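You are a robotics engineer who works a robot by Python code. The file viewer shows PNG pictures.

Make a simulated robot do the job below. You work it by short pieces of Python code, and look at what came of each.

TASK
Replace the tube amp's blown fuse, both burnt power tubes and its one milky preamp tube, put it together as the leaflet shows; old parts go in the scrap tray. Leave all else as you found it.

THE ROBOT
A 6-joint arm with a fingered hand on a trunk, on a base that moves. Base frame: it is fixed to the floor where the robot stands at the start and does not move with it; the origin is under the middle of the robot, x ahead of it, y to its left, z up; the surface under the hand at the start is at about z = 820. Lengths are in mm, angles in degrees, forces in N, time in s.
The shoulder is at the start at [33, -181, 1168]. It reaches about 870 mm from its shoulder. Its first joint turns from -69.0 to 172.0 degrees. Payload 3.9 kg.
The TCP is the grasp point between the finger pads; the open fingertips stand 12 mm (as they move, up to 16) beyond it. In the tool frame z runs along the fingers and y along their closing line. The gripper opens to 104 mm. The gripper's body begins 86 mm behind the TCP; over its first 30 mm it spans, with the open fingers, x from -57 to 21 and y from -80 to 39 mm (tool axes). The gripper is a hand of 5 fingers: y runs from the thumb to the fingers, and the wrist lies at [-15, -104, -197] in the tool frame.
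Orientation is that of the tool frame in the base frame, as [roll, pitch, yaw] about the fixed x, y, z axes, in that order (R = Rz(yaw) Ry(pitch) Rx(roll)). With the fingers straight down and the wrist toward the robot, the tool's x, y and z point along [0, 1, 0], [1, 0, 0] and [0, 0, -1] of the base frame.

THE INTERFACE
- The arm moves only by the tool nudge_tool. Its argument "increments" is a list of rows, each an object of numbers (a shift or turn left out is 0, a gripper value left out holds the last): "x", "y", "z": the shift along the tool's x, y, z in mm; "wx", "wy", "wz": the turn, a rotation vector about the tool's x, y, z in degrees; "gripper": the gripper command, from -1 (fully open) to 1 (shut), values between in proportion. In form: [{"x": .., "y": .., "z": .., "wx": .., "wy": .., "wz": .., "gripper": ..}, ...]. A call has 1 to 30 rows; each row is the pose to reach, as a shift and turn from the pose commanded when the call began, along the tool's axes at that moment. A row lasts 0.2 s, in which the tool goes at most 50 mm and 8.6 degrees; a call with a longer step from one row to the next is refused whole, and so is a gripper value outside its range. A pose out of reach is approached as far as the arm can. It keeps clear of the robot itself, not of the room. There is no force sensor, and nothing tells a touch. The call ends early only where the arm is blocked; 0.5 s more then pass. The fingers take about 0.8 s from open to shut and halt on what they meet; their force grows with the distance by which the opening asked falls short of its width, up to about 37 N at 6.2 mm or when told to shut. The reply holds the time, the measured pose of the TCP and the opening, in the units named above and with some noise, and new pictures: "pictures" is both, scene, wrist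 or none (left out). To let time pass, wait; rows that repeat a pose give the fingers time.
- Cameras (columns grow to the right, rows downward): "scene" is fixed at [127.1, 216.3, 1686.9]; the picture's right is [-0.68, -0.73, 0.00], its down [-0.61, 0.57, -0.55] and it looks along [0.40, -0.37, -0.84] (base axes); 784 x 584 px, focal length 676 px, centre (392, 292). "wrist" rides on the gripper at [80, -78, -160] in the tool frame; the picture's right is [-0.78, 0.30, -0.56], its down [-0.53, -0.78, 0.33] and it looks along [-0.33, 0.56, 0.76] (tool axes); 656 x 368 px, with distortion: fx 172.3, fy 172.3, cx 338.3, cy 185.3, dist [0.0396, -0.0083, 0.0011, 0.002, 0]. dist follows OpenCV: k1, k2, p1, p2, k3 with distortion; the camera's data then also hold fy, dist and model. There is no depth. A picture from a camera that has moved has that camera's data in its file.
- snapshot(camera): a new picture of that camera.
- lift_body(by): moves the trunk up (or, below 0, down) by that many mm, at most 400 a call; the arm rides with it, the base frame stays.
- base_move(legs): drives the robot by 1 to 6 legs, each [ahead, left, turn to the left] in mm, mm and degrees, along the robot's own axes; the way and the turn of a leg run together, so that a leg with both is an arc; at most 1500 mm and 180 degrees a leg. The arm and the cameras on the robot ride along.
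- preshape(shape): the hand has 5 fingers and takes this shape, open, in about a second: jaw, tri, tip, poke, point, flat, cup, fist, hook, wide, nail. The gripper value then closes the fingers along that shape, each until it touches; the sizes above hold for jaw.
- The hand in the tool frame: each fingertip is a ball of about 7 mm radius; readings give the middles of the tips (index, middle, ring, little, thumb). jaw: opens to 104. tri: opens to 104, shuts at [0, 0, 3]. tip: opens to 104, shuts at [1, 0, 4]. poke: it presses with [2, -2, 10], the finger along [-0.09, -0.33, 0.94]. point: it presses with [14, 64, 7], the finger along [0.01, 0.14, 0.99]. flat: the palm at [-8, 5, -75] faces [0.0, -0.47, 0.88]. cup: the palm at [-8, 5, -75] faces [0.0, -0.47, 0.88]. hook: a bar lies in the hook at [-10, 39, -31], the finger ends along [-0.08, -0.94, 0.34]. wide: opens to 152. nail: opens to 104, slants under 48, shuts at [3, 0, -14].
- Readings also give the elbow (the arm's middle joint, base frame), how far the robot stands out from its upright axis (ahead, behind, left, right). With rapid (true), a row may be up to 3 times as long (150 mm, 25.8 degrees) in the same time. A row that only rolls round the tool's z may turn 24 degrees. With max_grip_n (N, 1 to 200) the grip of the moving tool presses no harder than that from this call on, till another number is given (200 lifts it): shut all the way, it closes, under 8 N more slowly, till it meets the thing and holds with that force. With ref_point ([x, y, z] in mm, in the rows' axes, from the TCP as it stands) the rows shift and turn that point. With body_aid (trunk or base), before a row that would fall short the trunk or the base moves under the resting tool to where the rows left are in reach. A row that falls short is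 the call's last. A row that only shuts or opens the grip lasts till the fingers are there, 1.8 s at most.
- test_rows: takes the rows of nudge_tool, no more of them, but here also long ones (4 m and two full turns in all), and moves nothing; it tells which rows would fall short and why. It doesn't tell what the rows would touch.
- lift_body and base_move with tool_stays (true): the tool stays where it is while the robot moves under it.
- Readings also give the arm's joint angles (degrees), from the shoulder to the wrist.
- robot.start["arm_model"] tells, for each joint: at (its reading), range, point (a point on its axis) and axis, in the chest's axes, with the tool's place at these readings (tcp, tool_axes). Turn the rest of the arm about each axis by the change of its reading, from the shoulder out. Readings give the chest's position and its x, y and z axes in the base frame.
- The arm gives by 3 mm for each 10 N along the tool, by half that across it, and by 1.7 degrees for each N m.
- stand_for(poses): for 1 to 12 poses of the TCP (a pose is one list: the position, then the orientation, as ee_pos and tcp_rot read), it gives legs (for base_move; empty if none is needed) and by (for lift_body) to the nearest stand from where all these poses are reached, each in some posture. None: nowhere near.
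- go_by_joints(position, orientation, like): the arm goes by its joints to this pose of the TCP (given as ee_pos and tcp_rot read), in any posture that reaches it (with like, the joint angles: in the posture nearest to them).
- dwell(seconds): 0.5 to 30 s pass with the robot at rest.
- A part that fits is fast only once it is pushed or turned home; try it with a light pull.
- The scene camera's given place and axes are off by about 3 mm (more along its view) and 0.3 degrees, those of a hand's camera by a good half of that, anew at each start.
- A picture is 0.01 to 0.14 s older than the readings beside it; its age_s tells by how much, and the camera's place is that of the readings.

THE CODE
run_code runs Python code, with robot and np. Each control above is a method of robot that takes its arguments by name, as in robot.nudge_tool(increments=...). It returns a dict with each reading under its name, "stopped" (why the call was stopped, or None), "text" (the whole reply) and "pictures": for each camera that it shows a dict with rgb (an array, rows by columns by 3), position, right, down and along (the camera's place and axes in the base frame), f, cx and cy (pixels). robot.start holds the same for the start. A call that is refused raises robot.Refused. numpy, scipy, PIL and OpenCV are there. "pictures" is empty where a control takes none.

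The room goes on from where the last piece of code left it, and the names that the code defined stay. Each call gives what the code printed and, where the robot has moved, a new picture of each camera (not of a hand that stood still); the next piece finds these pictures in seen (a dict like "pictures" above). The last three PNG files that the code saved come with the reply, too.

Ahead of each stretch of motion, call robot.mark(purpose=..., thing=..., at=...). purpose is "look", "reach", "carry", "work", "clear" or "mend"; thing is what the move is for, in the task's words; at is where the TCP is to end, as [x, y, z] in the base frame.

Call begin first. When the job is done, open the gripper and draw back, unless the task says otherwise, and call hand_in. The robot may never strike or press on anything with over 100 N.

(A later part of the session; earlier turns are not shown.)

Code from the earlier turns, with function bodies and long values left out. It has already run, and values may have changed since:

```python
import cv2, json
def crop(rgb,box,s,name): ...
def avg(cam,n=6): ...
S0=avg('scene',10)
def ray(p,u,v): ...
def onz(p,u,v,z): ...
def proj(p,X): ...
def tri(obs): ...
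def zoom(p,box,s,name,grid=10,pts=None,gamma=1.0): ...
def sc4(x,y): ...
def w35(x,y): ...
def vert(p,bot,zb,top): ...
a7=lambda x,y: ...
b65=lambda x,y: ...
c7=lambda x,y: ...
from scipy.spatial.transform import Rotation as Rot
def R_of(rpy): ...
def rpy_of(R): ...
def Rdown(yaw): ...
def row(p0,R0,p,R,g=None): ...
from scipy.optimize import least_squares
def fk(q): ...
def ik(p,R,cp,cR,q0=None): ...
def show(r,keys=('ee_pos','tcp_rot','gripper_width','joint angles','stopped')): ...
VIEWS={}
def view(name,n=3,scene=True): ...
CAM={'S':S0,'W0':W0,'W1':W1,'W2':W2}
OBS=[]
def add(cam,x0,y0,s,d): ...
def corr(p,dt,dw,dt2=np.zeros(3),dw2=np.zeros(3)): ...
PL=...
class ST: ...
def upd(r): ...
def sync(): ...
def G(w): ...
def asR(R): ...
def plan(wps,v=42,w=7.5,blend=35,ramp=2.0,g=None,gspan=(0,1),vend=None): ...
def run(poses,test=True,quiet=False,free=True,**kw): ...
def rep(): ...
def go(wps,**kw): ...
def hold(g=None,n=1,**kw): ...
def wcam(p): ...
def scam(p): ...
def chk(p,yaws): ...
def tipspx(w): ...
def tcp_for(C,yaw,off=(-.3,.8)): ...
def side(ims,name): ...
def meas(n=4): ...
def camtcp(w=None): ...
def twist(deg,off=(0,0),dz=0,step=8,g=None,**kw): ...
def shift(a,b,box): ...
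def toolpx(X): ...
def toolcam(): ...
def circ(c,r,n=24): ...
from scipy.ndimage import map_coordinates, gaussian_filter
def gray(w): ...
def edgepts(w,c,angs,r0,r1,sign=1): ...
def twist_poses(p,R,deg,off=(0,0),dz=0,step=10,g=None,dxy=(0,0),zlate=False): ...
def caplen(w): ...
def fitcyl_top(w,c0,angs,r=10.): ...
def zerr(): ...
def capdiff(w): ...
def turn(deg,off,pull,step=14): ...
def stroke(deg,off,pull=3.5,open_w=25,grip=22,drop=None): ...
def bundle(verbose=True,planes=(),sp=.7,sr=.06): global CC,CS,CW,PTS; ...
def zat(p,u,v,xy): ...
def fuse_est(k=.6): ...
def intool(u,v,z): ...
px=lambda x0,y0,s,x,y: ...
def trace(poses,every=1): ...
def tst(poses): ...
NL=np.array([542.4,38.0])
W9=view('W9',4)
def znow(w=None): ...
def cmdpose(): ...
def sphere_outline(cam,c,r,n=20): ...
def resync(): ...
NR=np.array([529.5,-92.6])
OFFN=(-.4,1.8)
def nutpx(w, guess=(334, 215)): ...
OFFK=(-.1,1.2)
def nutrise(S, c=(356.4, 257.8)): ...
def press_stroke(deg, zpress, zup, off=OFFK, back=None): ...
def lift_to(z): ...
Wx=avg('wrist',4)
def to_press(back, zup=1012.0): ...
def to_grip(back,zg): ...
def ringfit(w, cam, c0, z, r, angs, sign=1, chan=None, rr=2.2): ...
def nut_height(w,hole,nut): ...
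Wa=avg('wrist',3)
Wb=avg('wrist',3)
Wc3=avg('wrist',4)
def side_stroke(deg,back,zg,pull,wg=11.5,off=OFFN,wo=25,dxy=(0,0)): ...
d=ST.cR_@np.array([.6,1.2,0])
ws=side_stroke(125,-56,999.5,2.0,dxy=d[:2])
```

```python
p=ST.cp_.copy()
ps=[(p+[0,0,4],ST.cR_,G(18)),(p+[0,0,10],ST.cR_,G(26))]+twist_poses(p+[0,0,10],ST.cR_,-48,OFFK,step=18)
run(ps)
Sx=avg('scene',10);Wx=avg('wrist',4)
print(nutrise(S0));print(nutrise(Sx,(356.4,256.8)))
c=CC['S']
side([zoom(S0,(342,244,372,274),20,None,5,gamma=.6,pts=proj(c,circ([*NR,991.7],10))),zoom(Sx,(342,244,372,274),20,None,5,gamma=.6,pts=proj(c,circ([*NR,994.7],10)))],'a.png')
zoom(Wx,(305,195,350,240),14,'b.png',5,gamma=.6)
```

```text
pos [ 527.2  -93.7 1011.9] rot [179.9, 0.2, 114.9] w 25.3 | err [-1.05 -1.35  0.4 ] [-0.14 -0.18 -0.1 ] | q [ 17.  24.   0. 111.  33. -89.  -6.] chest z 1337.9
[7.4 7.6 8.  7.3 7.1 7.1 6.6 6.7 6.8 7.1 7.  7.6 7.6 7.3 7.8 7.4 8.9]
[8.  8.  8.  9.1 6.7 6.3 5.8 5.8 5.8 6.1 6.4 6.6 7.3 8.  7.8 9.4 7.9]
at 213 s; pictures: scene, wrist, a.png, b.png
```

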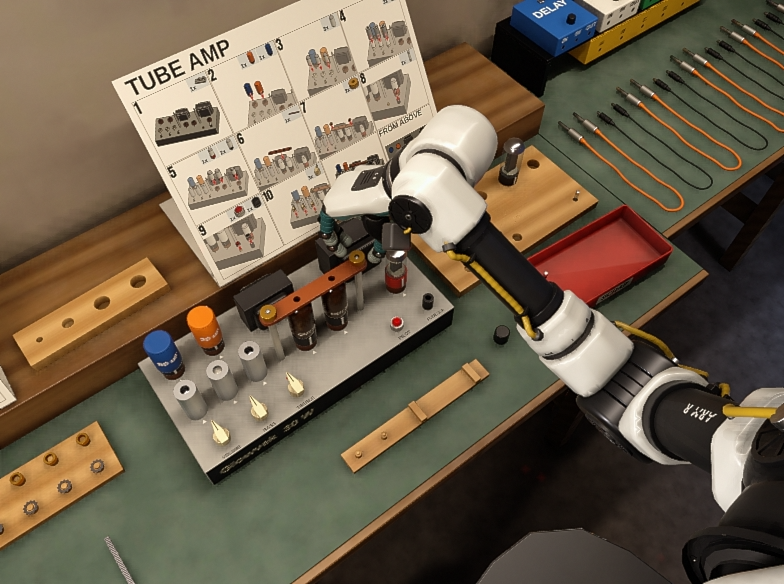

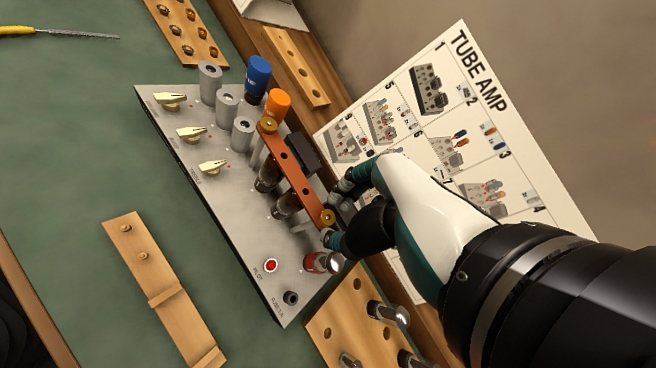

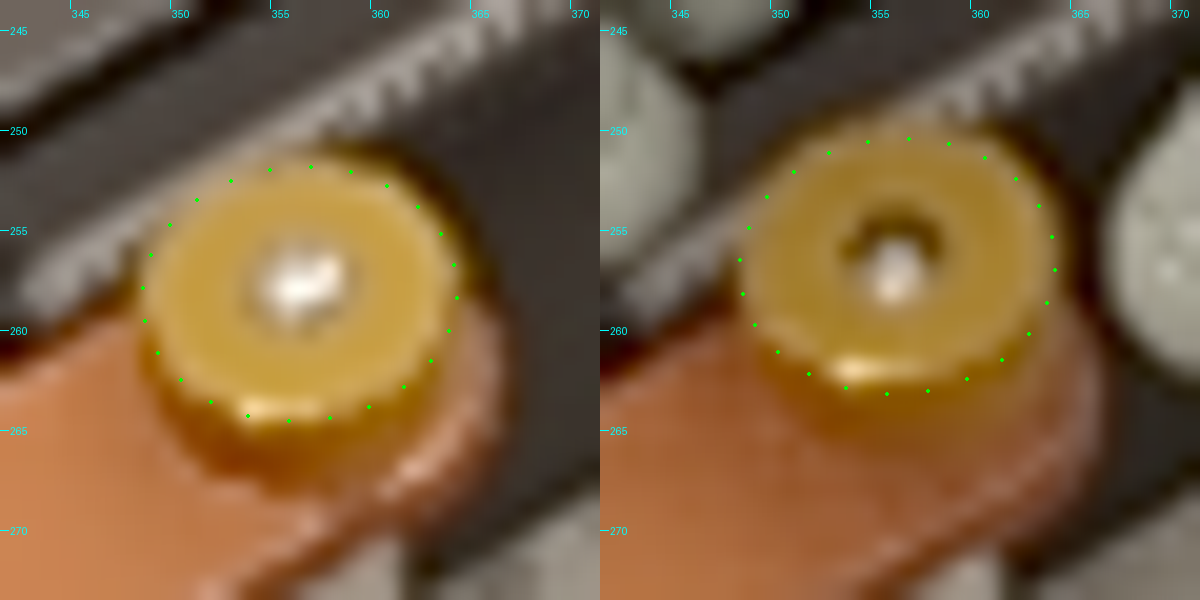

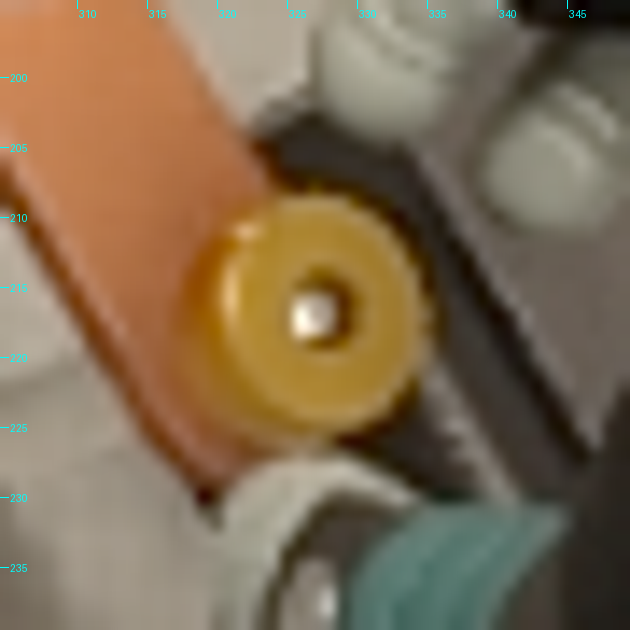

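```python
ps=twist_poses(ST.cp_,ST.cR_,-67,OFFK,step=20)
p,R,_=ps[-1];c=tcp_for([NR[0],NR[1],0],R,OFFN);print(p,c)
ps+=[(np.r_[p[:2],z],R,None) for z in (1006,999,996.3)]
run(ps)
Wa=avg('wrist',3)
hold(g=G(11.5));print(ST.r['fingertips'])
Wb=avg('wrist',3);print(znow(Wb))
turn(50,OFFN,4.0,step=10);print(ST.r['fingertips'])
Wc3=avg('wrist',4);print('zerr',zerr())
side([zoom(x,(315,195,355,235),12,None,5,gamma=.6) for x in (Wa,Wb,Wc3)],'a.png')
```

```text
[ 528.6  -91.1 1011.5] [528.4 -91.1  -0. ]
pos [529.  -91.7 996.7] rot [180.0, 0.1, 47.9] w 25.3 | err [ 0.44 -0.65  0.4 ] [-0.07  0.07 -0.1 ] | q [ 21.  -2.   0. 100. -29. -94.  40.] chest z 1338.1
pos [528.5 -91.5 996.9] rot [179.9, 0.0, 48.0] w 13.1 | err [-0.06 -0.45  0.6 ] [-0.07 -0.07  0.  ] | q [ 21.  -2.   0. 100. -29. -94.  40.] chest z 1338.1
[[8.7, 13.9, 3.7], [-8.3, 12.2, 2.9], [-25.2, -7.7, -62.1], [-36.4, -8.1, -67.3], [-1.2, -12.4, 2.5]]
997.1440039951069
pos [ 527.6  -92.5 1001.4] rot [179.9, 0.3, 98.1] w 13.2 | err [-0.19 -0.09  1.1 ] [-0.28 -0.14  0.1 ] | q [ 15.  16.   0. 112.  16. -89.   5.] chest z 1338.5
[[9.0, 15.2, 3.5], [-8.3, 12.2, 2.9], [-24.9, -4.4, -65.4], [-37.5, -6.5, -69.9], [0.0, -13.7, 3.1]]
zerr 0.6626588288538642
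at 218 s; pictures: scene, wrist, a.png
```

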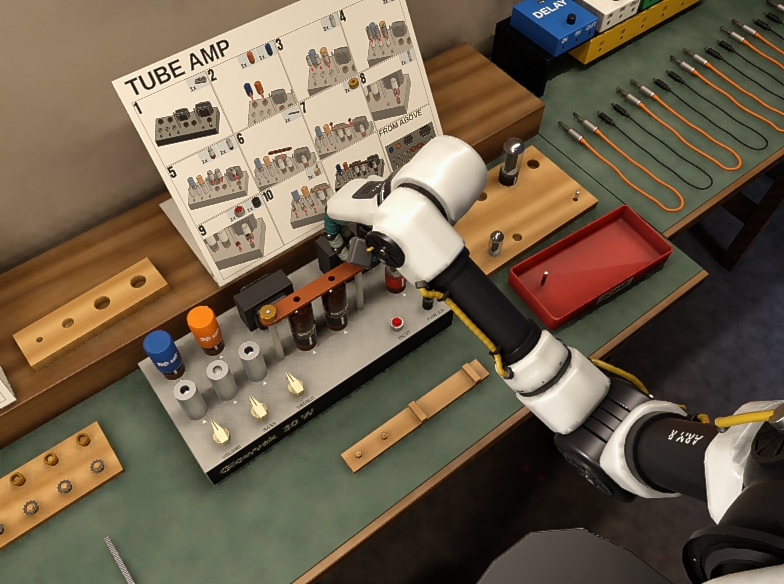

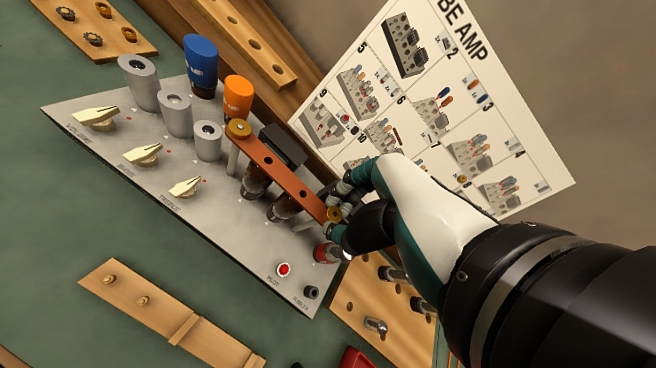

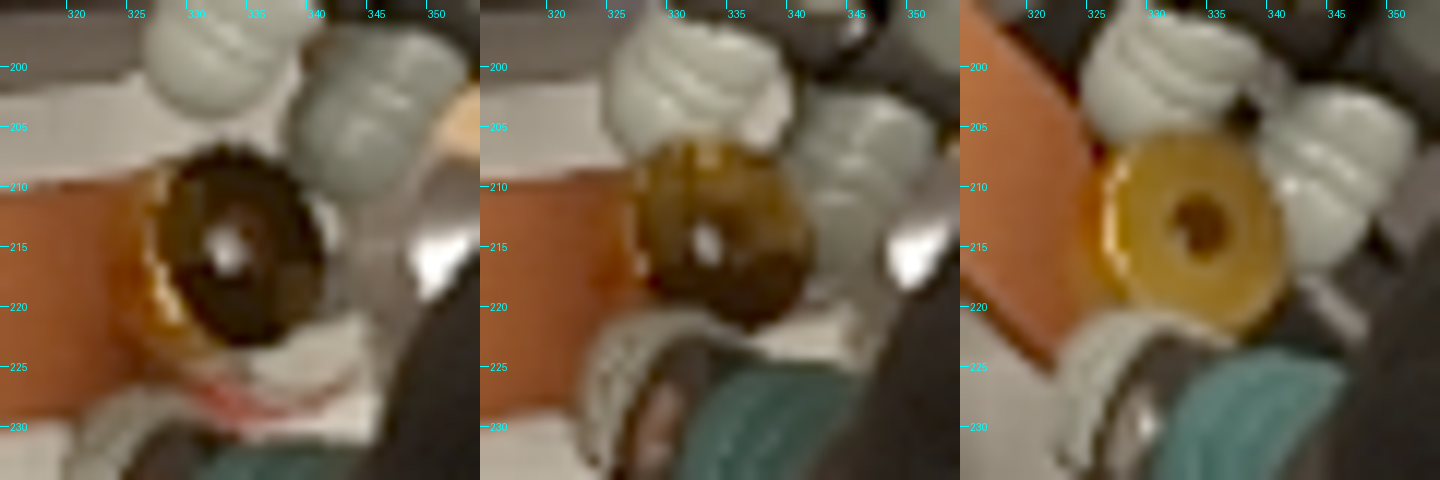

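```python
NUTFREE_R=(ST.cp_.copy(),ST.cR_.copy());WnR=Wc3
CAM['Wp1']=Wc3;CAM['Wp2']=Wx;CAM['Wp3']=ws[2]
ims=[]
for nm in ('Wp1','Wp2','Wp3'):
    c=wcam(CAM[nm]);u,v=proj(c,[381,22,832]);box=(int(u)-36,int(v)-36,int(u)+36,int(v)+36);print(nm,box)
    ims.append(zoom(c,box,7,None,10))
side(ims,'a.png')
zoom(S0,(345,422,395,466),20,'b.png',5)
```

```text
Wp1 (89, 254, 161, 326)
Wp2 (98, 207, 170, 279)
Wp3 (175, 118, 247, 190)
at 218 s; pictures: a.png, b.png
```

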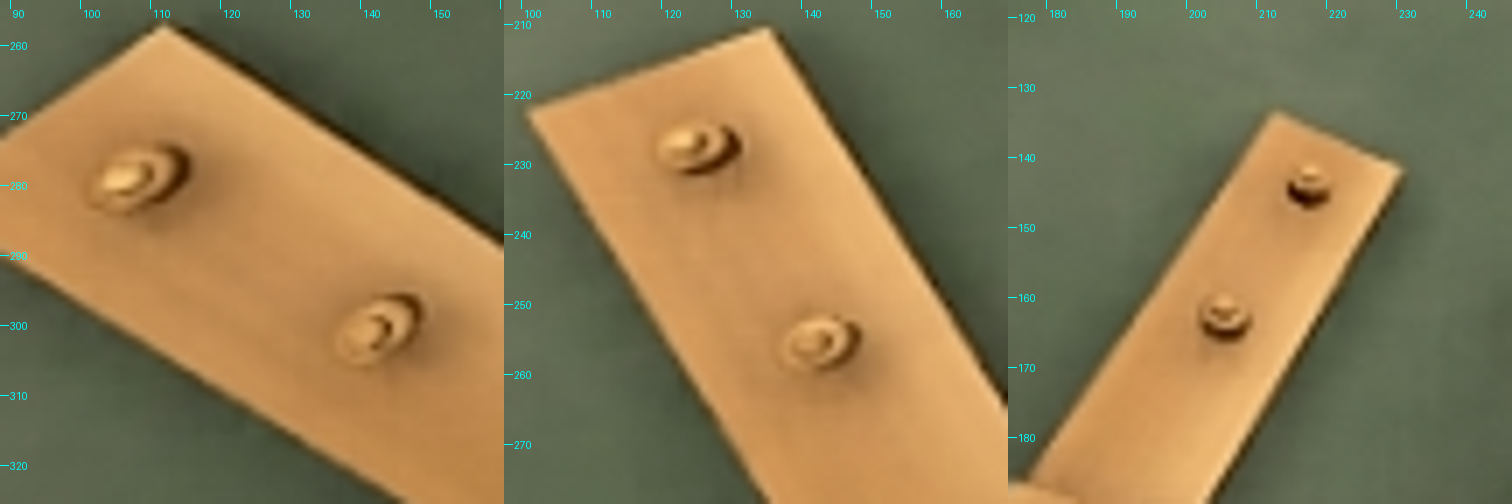

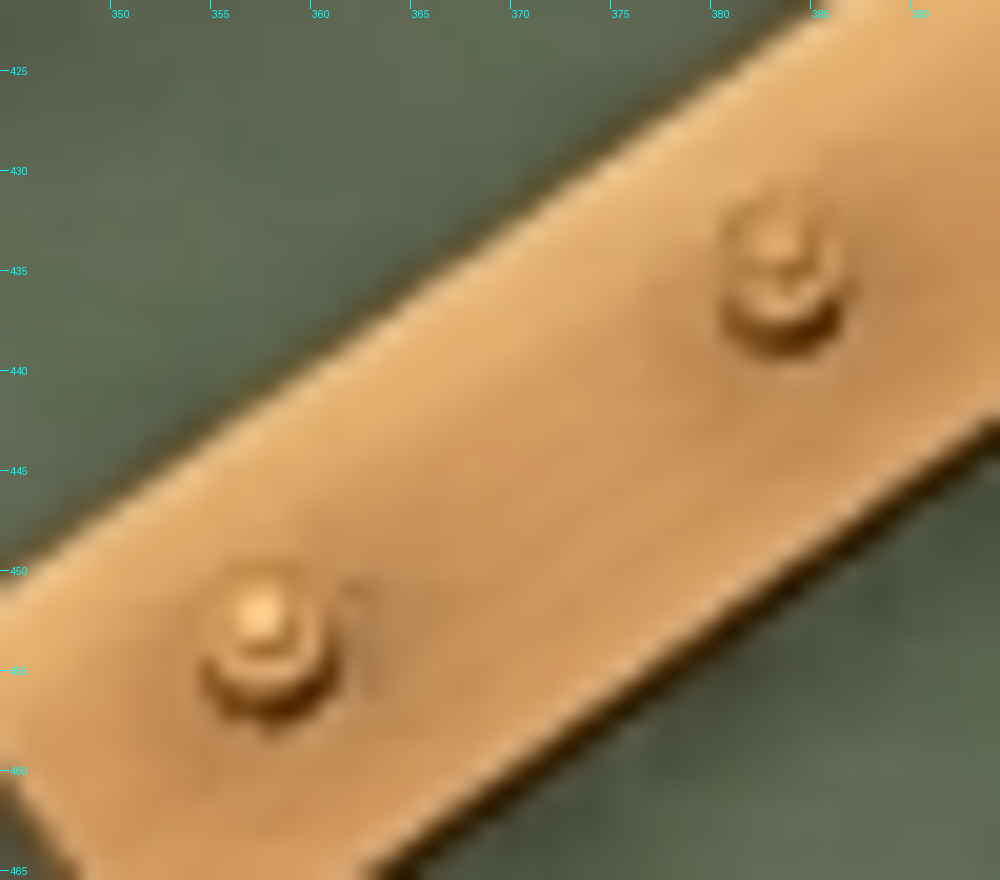

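```python
add('Wp1',89,254,7,{'pinL':(123,180),'pinR':(367,333),'stBL':(164,23)})
add('Wp2',98,207,7,{'pinL':(686-504,142),'pinR':(809-504,343),'stBL':(770-504,25),'stFL':(525-504,111)})
add('Wp3',175,118,7,{'pinL':(1309-1008,171),'pinR':(1225-1008,305),'stBL':(1406-1008,172),'stFL':(1274-1008,108)})
add('S',345,422,20,{'pinL':(262,613),'pinR':(778,243)})
for k in ('pinL','pinR','stBL','stFL'):
    print(k,tri([((scam if c=='S' else wcam)(CAM[c]),u,v) for c,kk,u,v in OBS if kk==k]))
for yaw in (98,110,120,130,140):
    ps=plan([(ST.cp_+[0,0,25],None,10),([440,-30,1010],yaw),([379,0,900],yaw),([379,0,842],yaw)]);print(yaw,tst(ps))
```

```text
pinL (array([383.2,  43.4, 839.9]), [1.25, 1.24, 0.62, 1.18])
pinR (array([379.2,   2.1, 840.1]), [1.28, 1.19, 0.64, 1.37])
stBL (array([399.9,  59.9, 828.9]), [1.44, 0.9, 1.59, 0.45])
stFL (array([369.9,  62.9, 831. ]), [1.4, 1.09, 0.34])
98 ["would fall short: row 5, 6, 7, 8, 9, 10 (row 5: the arm would meet the robot's body; short by 7.0 mm and 0.0 degrees; the last pose is in reach with the trunk moved by -100.0 mm; with body_aid the rob"]
110 ["would fall short: row 7, 8, 9, 10 (row 7: the arm would meet the robot's body; short by 40.0 mm and 0.0 degrees; the last pose is in reach with the trunk moved by -100.0 mm; with body_aid the robot lo"]
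120 ["would fall short: row 8, 9, 10 (row 8: the arm would meet the robot's body; short by 10.0 mm and 0.0 degrees; another posture of the arm reaches the last pose; with body_aid the robot looks for a plac"]
130 ['every row is in reach']
140 ['every row is in reach']
at 218 s; pictures: scene, wrist
```

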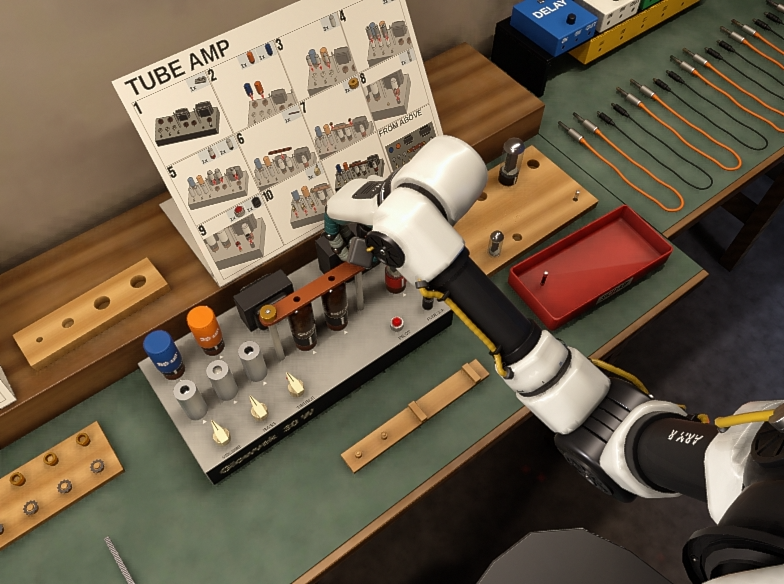

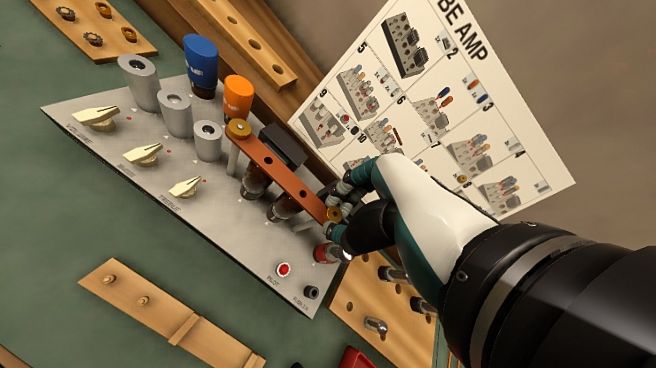

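```python
def chk2(cp,cR,T):
    s=''
    for k,(p,ys) in T.items():
        q=np.array([0,20,0,100,10,-80,10.])
        for yaw in ys:
            q,e,pts=ik(p,asR(yaw),cp,cR,q)
            s+=f' {k}{yaw if np.isscalar(yaw) else ""}:'+(f'[{q[0]:.0f},{q[1]:.0f},{q[3]:.0f},{q[5]:.0f}]' if e<2 else 'X')
    print(s)
T={'nutL':([542,38,1000],(30,50,100,170)),'pegR':([379,2,843],(98,)),'pegL':([383,43,843],(98,)),'bar':([367,-103,842],(84,)),'shield':([551,121,925],(100,120)),'shieldup':([551,121,1000],(100,120)),'tray':([385,-380,900],(45,84)),'spp':([483,-325,875],(90,105,120)),'sppup':([483,-325,930],(105,120)),'sp1':([582,-335,915],(90,110))}
for dy in (90,110,130):
    print(dy);chk2(ST.cp+[0,dy,0],ST.cR,T)
```

```text
90
 nutL30:[28,-9,88,-98] nutL50:[24,-7,96,-92] nutL100:[19,9,107,-89] nutL170:[34,21,87,-105] pegR98:[-19,14,117,-61] pegL98:[-16,3,116,-64] bar84:[-28,34,113,-50] shield100:[18,-7,95,-76] shield120:[20,-1,95,-80] shieldup100:[23,-8,102,-88] shieldup120:[25,-1,102,-92] tray45:[-49,83,87,-30] tray84:[-57,87,76,8] spp90:[3,54,69,-44] spp105:[11,54,60,-52] spp120:[25,52,43,-66] sppup105:[4,62,70,-52] sppup120:[16,59,58,-66] sp190:[48,42,26,-52] sp1110:X
110
 nutL30:[27,-6,89,-98] nutL50:[23,-4,97,-92] nutL100:[19,13,107,-89] nutL170:[34,24,85,-105] pegR98:[-20,19,117,-59] pegL98:[-17,8,117,-63] bar84:[-29,39,112,-47] shield100:[17,-4,96,-76] shield120:[19,2,95,-80] shieldup100:[23,-4,103,-89] shieldup120:[24,3,103,-92] tray45:[-42,78,84,-31] tray84:[-65,95,75,13] spp90:[6,54,63,-45] spp105:[17,54,51,-55] spp120:X sppup105:[9,61,64,-55] sppup120:[24,57,48,-70] sp190:X sp1110:X
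130
 nutL30:[27,-3,90,-98] nutL50:[23,-0,98,-93] nutL100:[18,17,107,-87] nutL170:[34,26,84,-104] pegR98:[-21,24,116,-56] pegL98:[-18,13,116,-61] bar84:[-31,44,110,-43] shield100:[17,-0,96,-76] shield120:[19,6,96,-80] shieldup100:[22,-0,104,-89] shieldup120:[23,7,103,-92] tray45:[-36,74,80,-31] tray84:X spp90:[11,54,56,-47] spp105:[26,52,38,-58] spp120:X sppup105:[15,60,56,-58] sppup120:[39,55,30,-73] sp190:X sp1110:X
at 218 s; pictures: none, as the robot has not moved
```

```python
def Rtilt(yaw,th): return Rdown(yaw)@Rot.from_euler('y',-th,degrees=True).as_matrix()
print(Rtilt(80,60)[:,2])
for dy in (0,100):
    print(dy)
    for yaw in (70,80,95,110):
        chk2(ST.cp+[0,dy,0],ST.cR,{f'y{yaw}':([390,-355,880],[Rtilt(yaw,t) for t in (30,45,60)]),'up':([400,-300,980],[Rtilt(yaw,t) for t in (20,40)])})
```

```text
[-0.2 -0.9 -0.5]
0
 y70:[-17,39,99,-67] y70:[-10,29,92,-70] y70:[-6,22,82,-70] up:[-25,63,121,-77] up:[-6,29,112,-89]
 y80:[-23,45,102,-58] y80:[-16,32,96,-62] y80:[-12,25,87,-61] up:X up:[-59,110,123,-74]
 y95:[-32,54,102,-42] y95:[-26,40,99,-48] y95:[-22,31,92,-48] up:X up:[-52,91,122,-64]
 y110:[-41,64,99,-24] y110:[-35,50,98,-31] y110:[-31,41,91,-34] up:X up:X
100
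 y70:[-20,53,87,-53] y70:[-12,42,82,-60] y70:[-6,34,73,-61] up:X up:[-52,98,110,-67]
 y80:[-27,58,88,-42] y80:[-19,46,85,-50] y80:[-14,37,78,-53] up:X up:X
 y95:[-36,65,86,-24] y95:[-30,54,85,-34] y95:[-24,45,80,-38] up:X up:X
 y110:[-41,69,77,-2] y110:[-39,64,77,-14] y110:[-33,55,75,-24] up:X up:X
at 218 s; pictures: none, as the robot has not moved
```

```python
robot.mark(purpose='carry',thing='right thumb nut of the tube clamp',at=[379,2,843])
go([(ST.cp_+[0,0,24],None,10),([485,-95,1022],98)],v=25)
r=robot.base_move(legs=[[12,99,0]]);upd(r);print(r['text'])
ST.cR_=ST.cR_@np.eye(3)
def resync():
    # commanded position and yaw from test_rows (moves nothing)
    tips=ST.tips;A=[];B=[];rng=np.random.default_rng(0)
    for i in range(8):
        d=rng.uniform(-1,1,3)+(np.eye(3)[i%3]*(150 if i%2 else -150) if i<6 else 0)
        t=robot.test_rows(increments=[dict(x=d[0],y=d[1],z=d[2])])['text']
        if 'fall short' in t.split('\n')[0] and False: continue
        a=np.array(json.loads(t[t.index('[['):t.index(']]')+2]));A.append(a);B.append(tips+d)
    A=np.concatenate(A);B=np.concatenate(B)
    Rr,rs=Rot.align_vectors(A-A.mean(0),B-B.mean(0));R=Rr.as_matrix();p=A.mean(0)-R@B.mean(0)
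    res=np.abs(A-(B@R.T+p)).max()
    if res<1.5: ST.cp_=p;ST.cR_=R
    else: print('resync failed',res)
    return p,rpy_of(R),res
print(resync())
```

```text
pos [ 484.3  -95.4 1022.6] rot [179.9, 0.3, 97.9] w 13.1 | err [-0.7 -0.4  0.6] [-0.28 -0.14 -0.1 ] | q [ 10.  21.   0. 123.  18. -94.  10.] chest z 1338.5
clock: 221.3
ee_pos: [483.9, 10.4, 1022.8]
tcp_rot: [-179.8, 0.3, 98.0]
gripper_width: 13.1
shape: tri
fingertips: [[9.0, 15.2, 3.5], [-9.5, 12.7, 4.5], [-24.9, -4.4, -65.4], [-37.5, -6.5, -69.9], [0.0, -13.7, 3.1]]
joint angles: [10.4, 20.4, 0.0, 122.7, 18.4, -94.4, 10.0]
elbow: [129.2, -38.6, 1038.8]
trunk travel left (down, up): [-441.0, 16.0]
robot x, y, heading: [-2.5, 246.8, 7.2]
stands out: [505.0, 288.0, 284.0, 364.0]
chest position: [-31.1, 241.4, 1337.7]
chest axes: [[0.9921, 0.1258, -0.0017], [-0.1258, 0.9921, 0.0018], [0.0019, -0.0016, 1.0]]
(array([ 484.6,   10.2, 1022.9]), array([-179.8,    0.4,   98. ]), np.float64(1.3731201841044367))
at 221 s; pictures: scene, wrist
```

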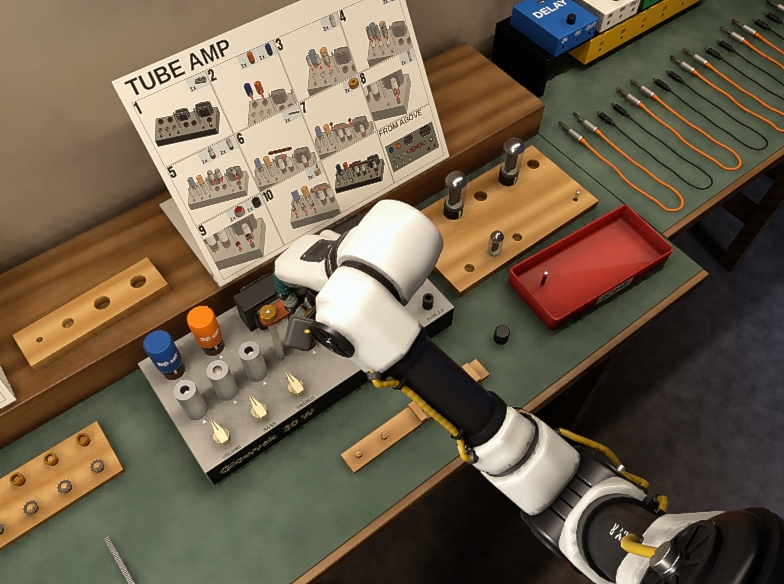

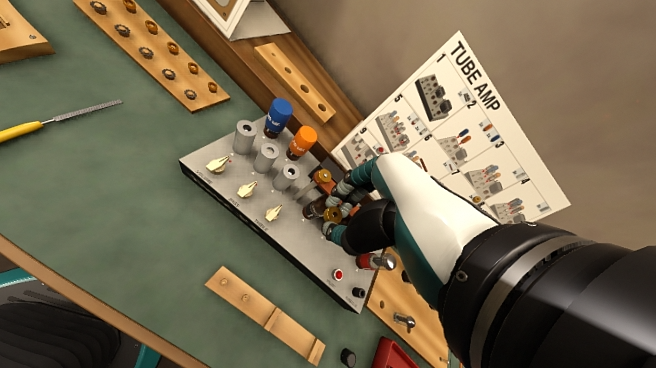

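```python
PEGR=np.array([379.2,2.1]);PEGL=np.array([383.2,43.4])
def nut_in_hand(w,z=1.0,c0=(.5,3)):
    c,e,b=ringfit(w,toolcam(),c0,z,10,list(range(-30,200,10)),chan=(0,1,-1),sign=-1,rr=2.5)
    c2,e2,b2=ringfit(w,toolcam(),c,z,3.,range(0,360,15),chan=(0,1,0),sign=1,rr=1.5)
    return c,c2,round(e,2),round(e2,2)
print(nut_in_hand(WnR))
ps=plan([([395,4,975],110),(tcp_for([*PEGR,868],110,(.6,3)),110)]);print(tst(ps));run(ps)
w=view('pegR',4);zt=znow(w);print(zt,nut_in_hand(w))
zoom(w,(295,195,355,245),16,'a.png',5,gamma=.8,pts=proj(wcam(w),[[*PEGR,839.5]]))
```

```text
(array([0.3, 3.6]), array([0.5, 4.5]), np.float64(0.4), np.float64(0.08))
['every row is in reach']
pos [378.5   2.  869.4] rot [180.0, -0.1, 110.2] w 14.0 | err [1.91 1.49 1.4 ] [0.09 0.03 0.2 ] | q [-20.  26.   0. 122.  24. -62.   0.] chest z 1337.7
869.8571319885242 (array([0. , 2.6]), array([0.3, 3.7]), np.float64(0.27), np.float64(0.16))
at 224 s; pictures: scene, wrist, a.png
```

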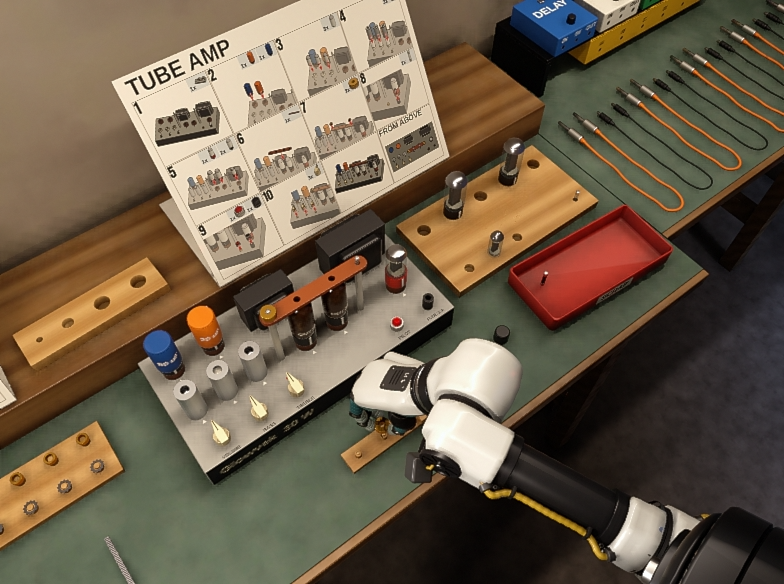

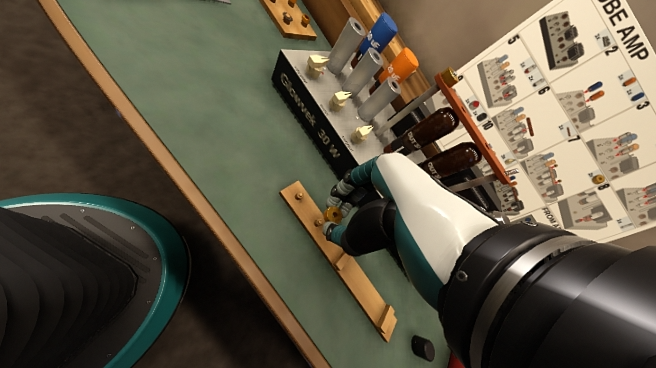

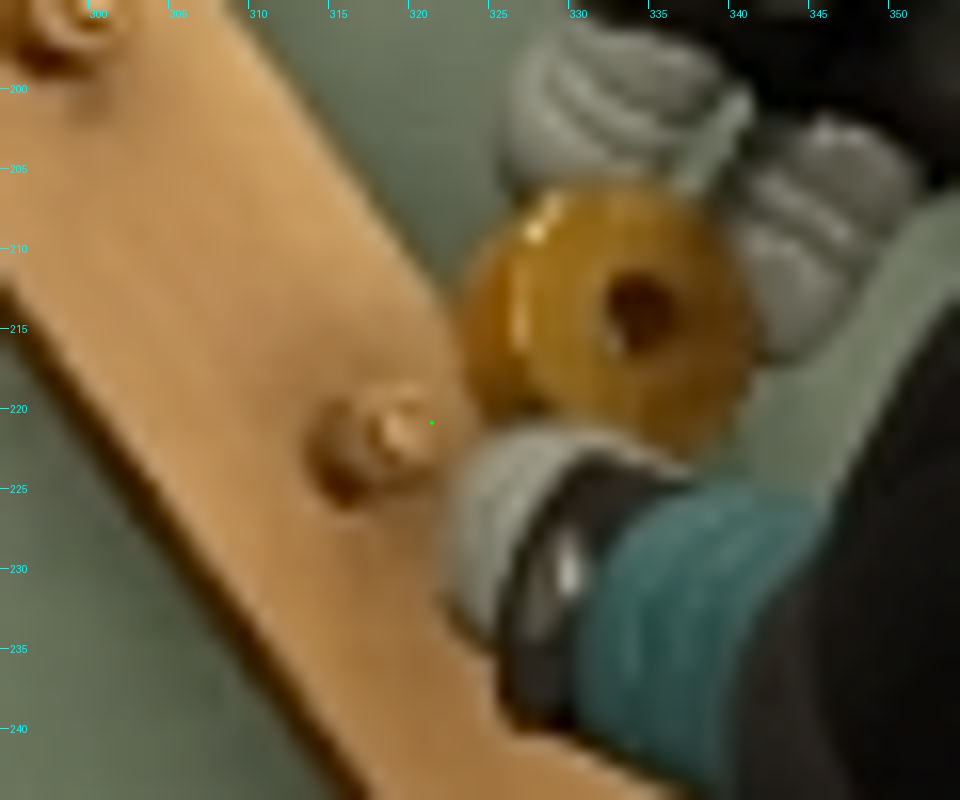

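```python
S=VIEWS['pegR']['s']
zoom(w,(270,170,410,350),7,'a.png',10,gamma=.8)
zoom(S,(362,405,402,445),20,'b.png',5,gamma=.7)
zoom(w,(250,30,520,200),5,'c.png',10,gamma=.7,pts=proj(wcam(w),list(PTS.values())))
```

```text
at 224 s; pictures: a.png, b.png, c.png
```

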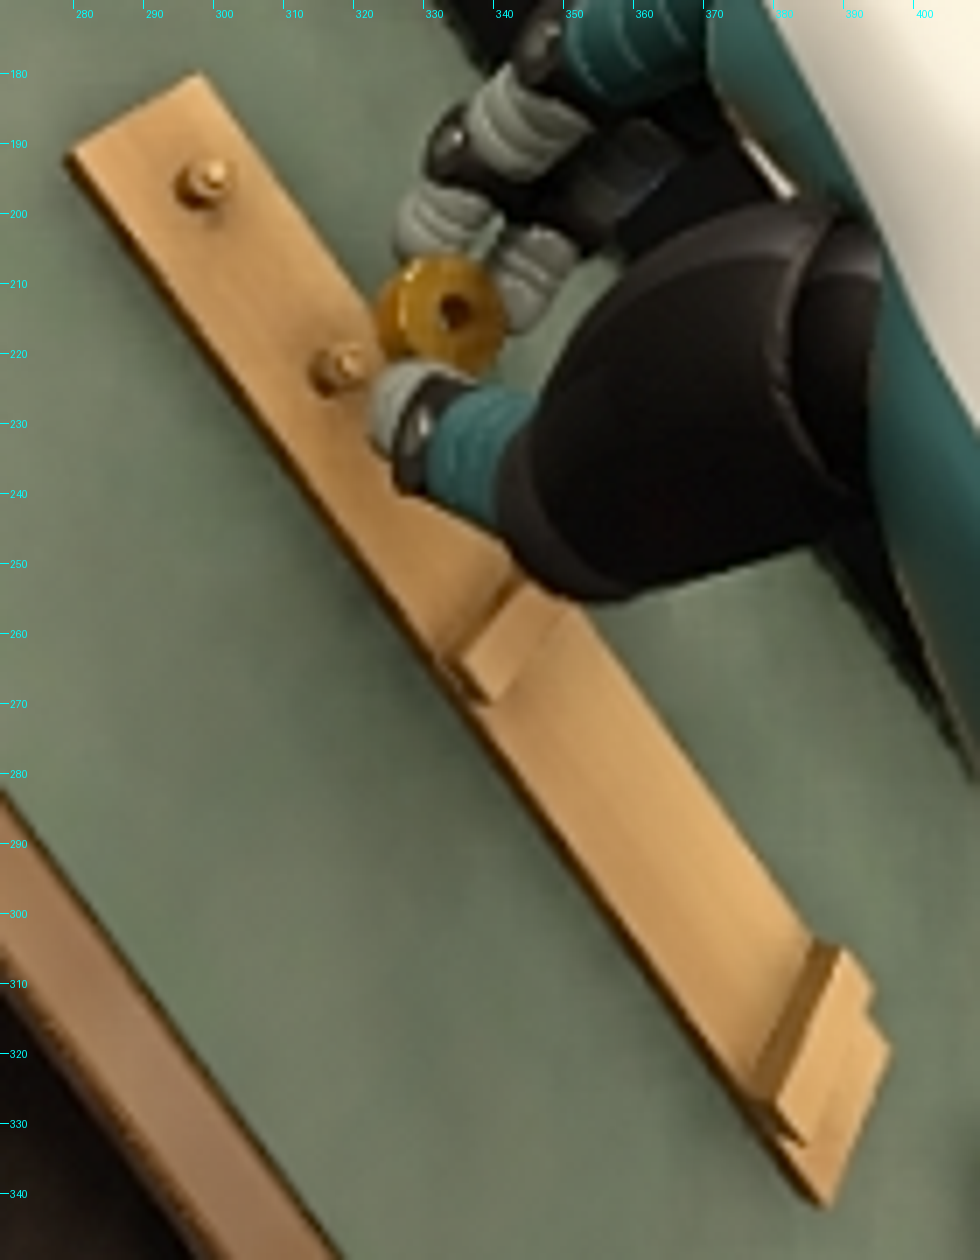

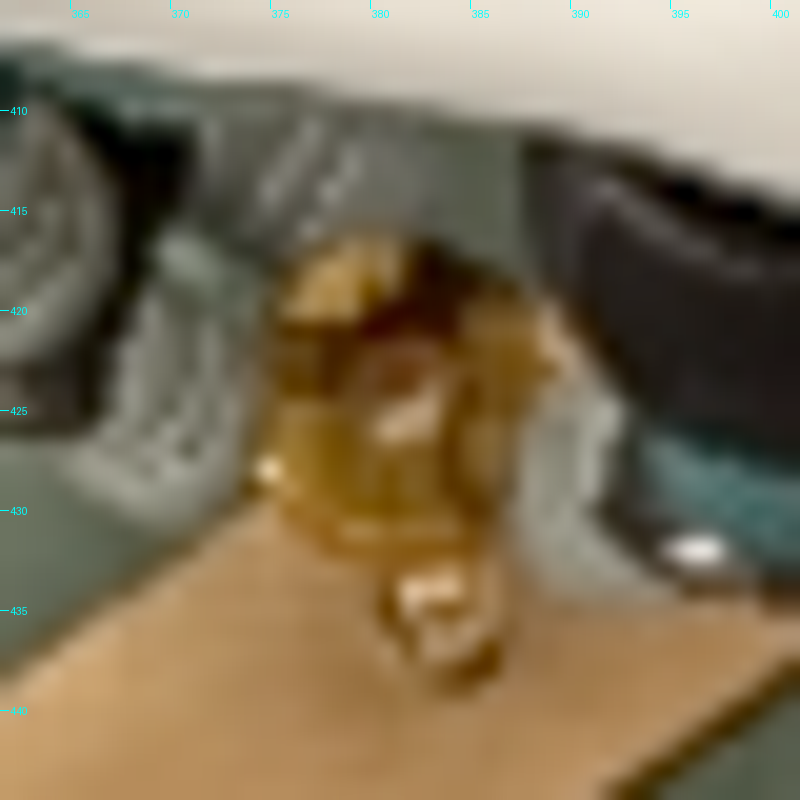

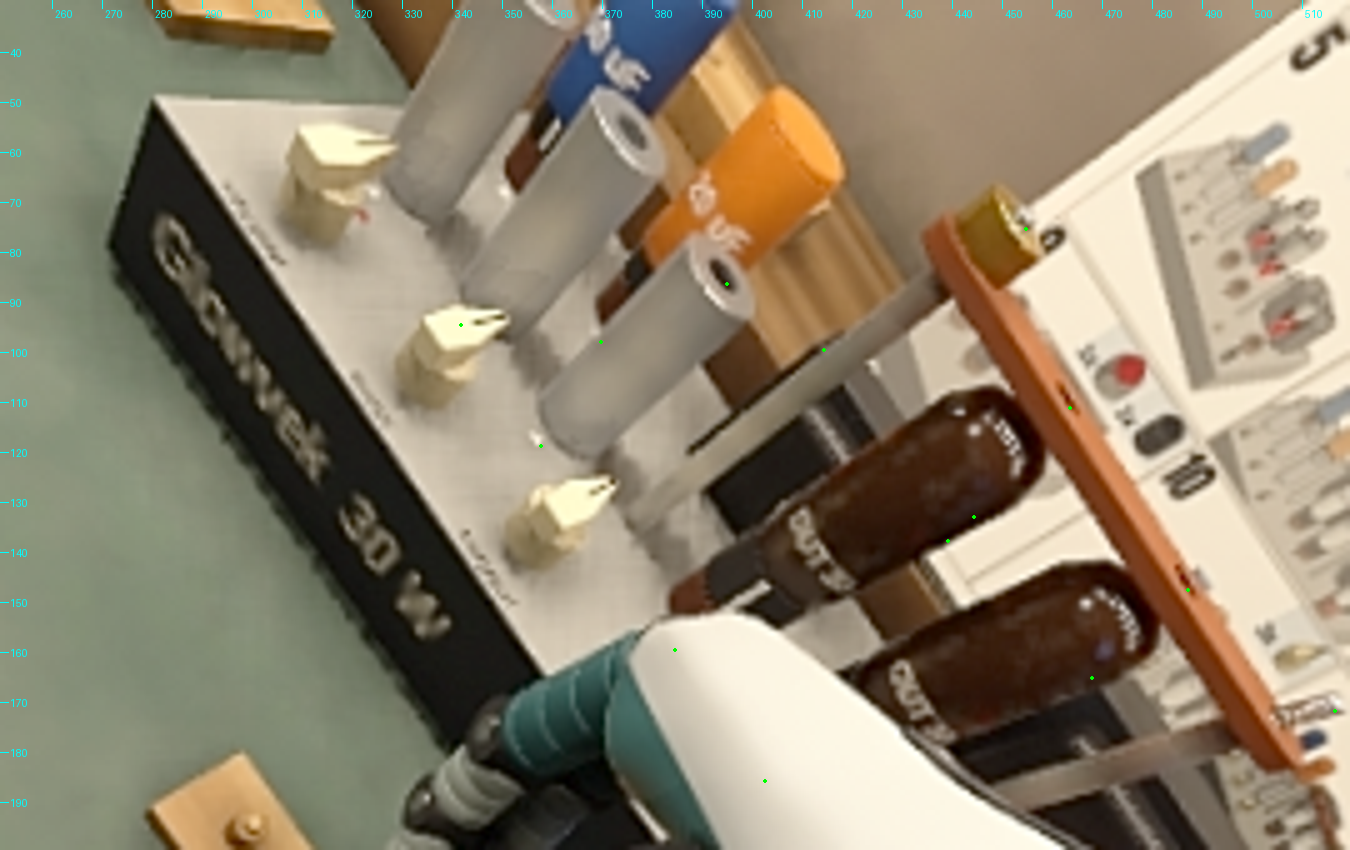

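```python
CAM['Wq']=w
add('Wq',270,170,7,{'pinL':(214,181),'pinR':(351,361),'stBL':(201,70),'stFL':(68,155),'stFR':(829,1208),'stBR':(892,1050)})
add('Wq',250,30,5,{'cFL':(154,97),'mP3':(536,438),'sh3':(722,273),'sh2':(630,130),'hole1':(1068,399),'hole2':(1185,579),'nutL':(1023,219)})
# tie the three high views to the amp
for nm in ('Wp1','Wp2','Wp3'):
    c=wcam(CAM[nm])
    for k in ('hole1','hole2'):
        h,e,b=ringfit(CAM[nm],c,PTS[k][:2],983.1,4.5,range(0,360,15))
        if e<.3: OBS.append((nm,k,*proj(c,[*h,983.1])))
PL2=PL+[('pinL','pinR'),('stBL','stFL','stFR','stBR'),('sh2','sh3')]
bundle(planes=PL2,verbose=False)
print({k:PTS[k] for k in ('pinL','pinR','stBL','stFR','sh2','sh3','cFL','nutL','nutR','hole1','hole2','mP2','mT1','mT2')})
def tcp_of(c):
    cam=toolcam();Rc=np.array([c['right'],c['down'],c['along']]).T;Rt=np.array([cam['right'],cam['down'],cam['along']]).T
    Rw=Rc@Rt.T;return c['position']-Rw@cam['position'],Rw
pT,RT=tcp_of(CC['Wq']);print(pT,RT.T@(PTS['pinR']-pT),intool(334.2,213.9,1.0))
X,e=tri([(CC['Wq'],334.2,213.9),(CC['S'],381.3,423.7)]);print('nut by stereo',X,e,onz(CC['S'],381.3,423.7,pT[2]-1),onz(CC['Wq'],334.2,213.9,pT[2]-1))
```

```text
scene [-0.01  0.1  -2.27 -0.05 -0.12 -0.1 ] wrist [ 0.9   1.08 -0.34  0.11 -0.11  0.02] +- [1.11 0.73 1.51 0.06 0.05 0.07] rms 0.9623200908452882
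{'W0': [0.2, 0.5, 1.1], 'W1': [-1.0, -0.4, 1.0], 'W2': [0.1, -0.0, -0.5], 'W3': [0.3, -0.2, -0.5], 'W5': [0.5, 0.7, 0.2], 'W4': [0.3, -0.3, 0.1], 'We': [-0.2, -1.2, 0.3], 'Wc': [0.6, -0.0, 0.1], 'W7': [0.7, -0.6, 0.2], 'W6': [0.1, 0.2, -0.2], 'W8': [1.2, 1.2, 0.1], 'Wn': [-0.2, -0.7, -0.2], 'Wp1': [-0.6, 0.1, -0.5], 'Wp2': [-0.5, -1.9, -0.4], 'Wp3': [-0.2, -1.4, -0.2], 'Wq': [1.0, -1.1, -0.5]}
  big W1 fusetop [1.29 0.23]
  big W2 tr1tb [-0.07  2.19]
  big Wq pinL [ 0.22 -0.91]
{'pinL': array([382.1,  42.8, 837.3]), 'pinR': array([378.2,   1.4, 837.4]), 'stBL': array([398.9,  59.3, 827.8]), 'stFR': array([ 346.2, -170.5,  827.9]), 'sh2': array([550.2, 121.8, 936.6]), 'sh3': array([546.3,  76.9, 936.5]), 'cFL': array([479.9, 205.2, 872.3]), 'nutL': array([542.1,  39.1, 993. ]), 'nutR': array([529.2, -92.2, 993.2]), 'hole1': array([538.3,  -0.5, 983.2]), 'hole2': array([533.2, -52.1, 983.2]), 'mP2': array([531. , 123.5, 873.5]), 'mT1': array([517.8,   1.8, 873.3]), 'mT2': array([512.9, -50.1, 873.8])}
[378.9   0.8 869.8] [ 0.8 -0.4 32.3] [0.5 3.  1. ]
nut by stereo [380.    2.8 871.1] [0.08, 0.08] [380.7   2.2 868.8] [381.5   2.3 868.8]
at 224 s; pictures: none, as the robot has not moved
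```

```python
p=ST.cp_+[-2.8,-1.0,0]
go([(np.r_[p[:2],853],None,5),(np.r_[p[:2],841.0],)],v=6)
w2=avg('wrist',3);print(znow(w2),nut_in_hand(w2));S=avg('scene',5)
side([zoom(w2,(305,195,350,240),14,None,5,gamma=.8),zoom(S,(365,413,405,453),16,None,5,gamma=.7,pts=proj(CC['S'],circ([*PTS['pinR'][:2],841],10)))],'a.png')
```

```text
pos [374.9  -2.  843.7] rot [179.7, 0.1, 110.2] w 13.4 | err [ 1.11 -1.51  2.7 ] [ 0.01 -0.32  0.2 ] | q [-21.  24.   0. 118.  23. -58.  -2.] chest z 1337.6
843.7491900167067 (array([-0.7,  2.2]), array([-1. ,  2.3]), np.float64(0.42), np.float64(0.48))
at 226 s; pictures: scene, wrist, a.png
```

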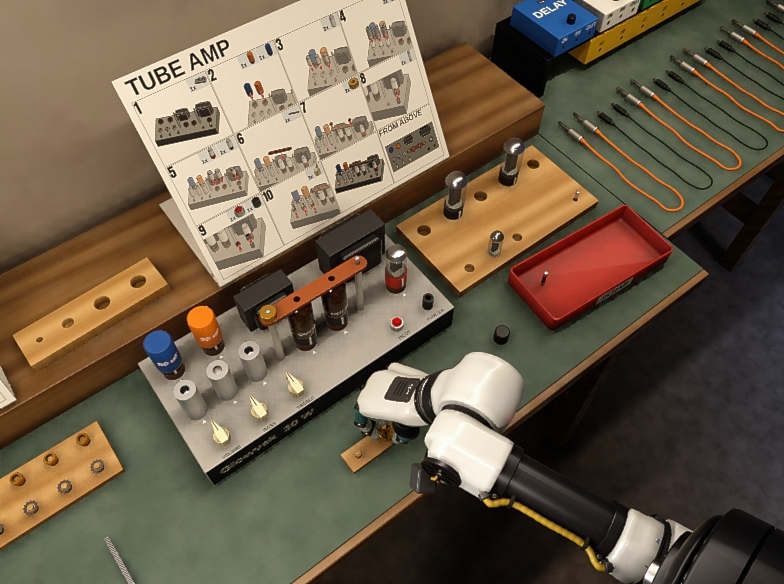

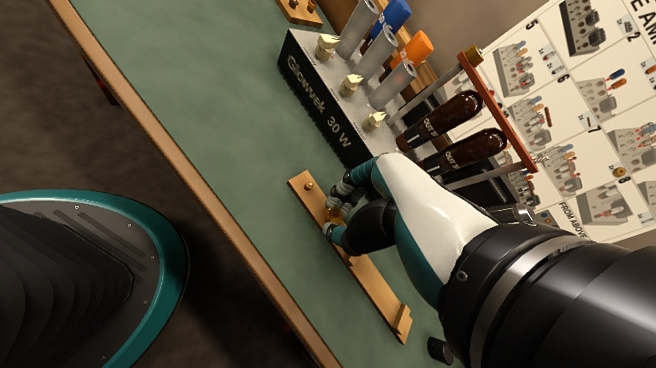

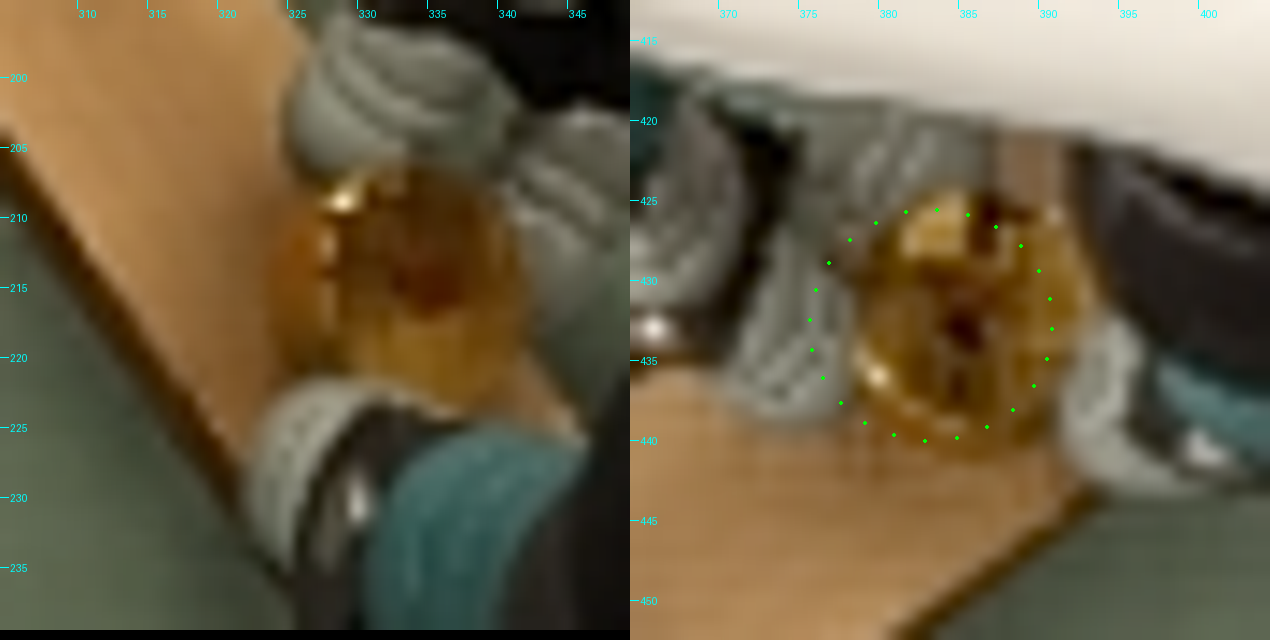

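```python
go([(ST.cp_+[0,0,5.5],None,2),(ST.cp_+[1.3,1.4,5.5],)],v=4,ramp=1)
w2=avg('wrist',3);zt=znow(w2);print(zt,nut_in_hand(w2));S=avg('scene',6)
side([zoom(w2,(305,195,350,240),14,None,5,gamma=.8),zoom(S,(365,413,405,453),16,None,5,gamma=.7,pts=proj(CC['S'],circ([*PTS['pinR'][:2],zt-1],10)))],'a.png')
h=ringfit(w2,wcam(w2),PTS['pinL'][:2],833,4.3,range(0,360,20));print(h)
zoom(w2,(285,165,325,205),16,'b.png',5,gamma=.8)
```

```text
pos [374.9   1.6 846.7] rot [180.0, 0.0, 110.0] w 12.4 | err [-0.19  0.69  0.2 ] [ 0.  0. -0.] | q [-20.  23.   0. 118.  23. -59.  -2.] chest z 1337.2
846.6805354331644 (array([-0.5,  2.1]), array([0. , 2.2]), np.float64(0.66), np.float64(0.12))
(array([379.9,  44.5]), np.float64(0.22129419836292374), np.float64(-0.12403969746958365))
at 227 s; pictures: scene, wrist, a.png, b.png
```

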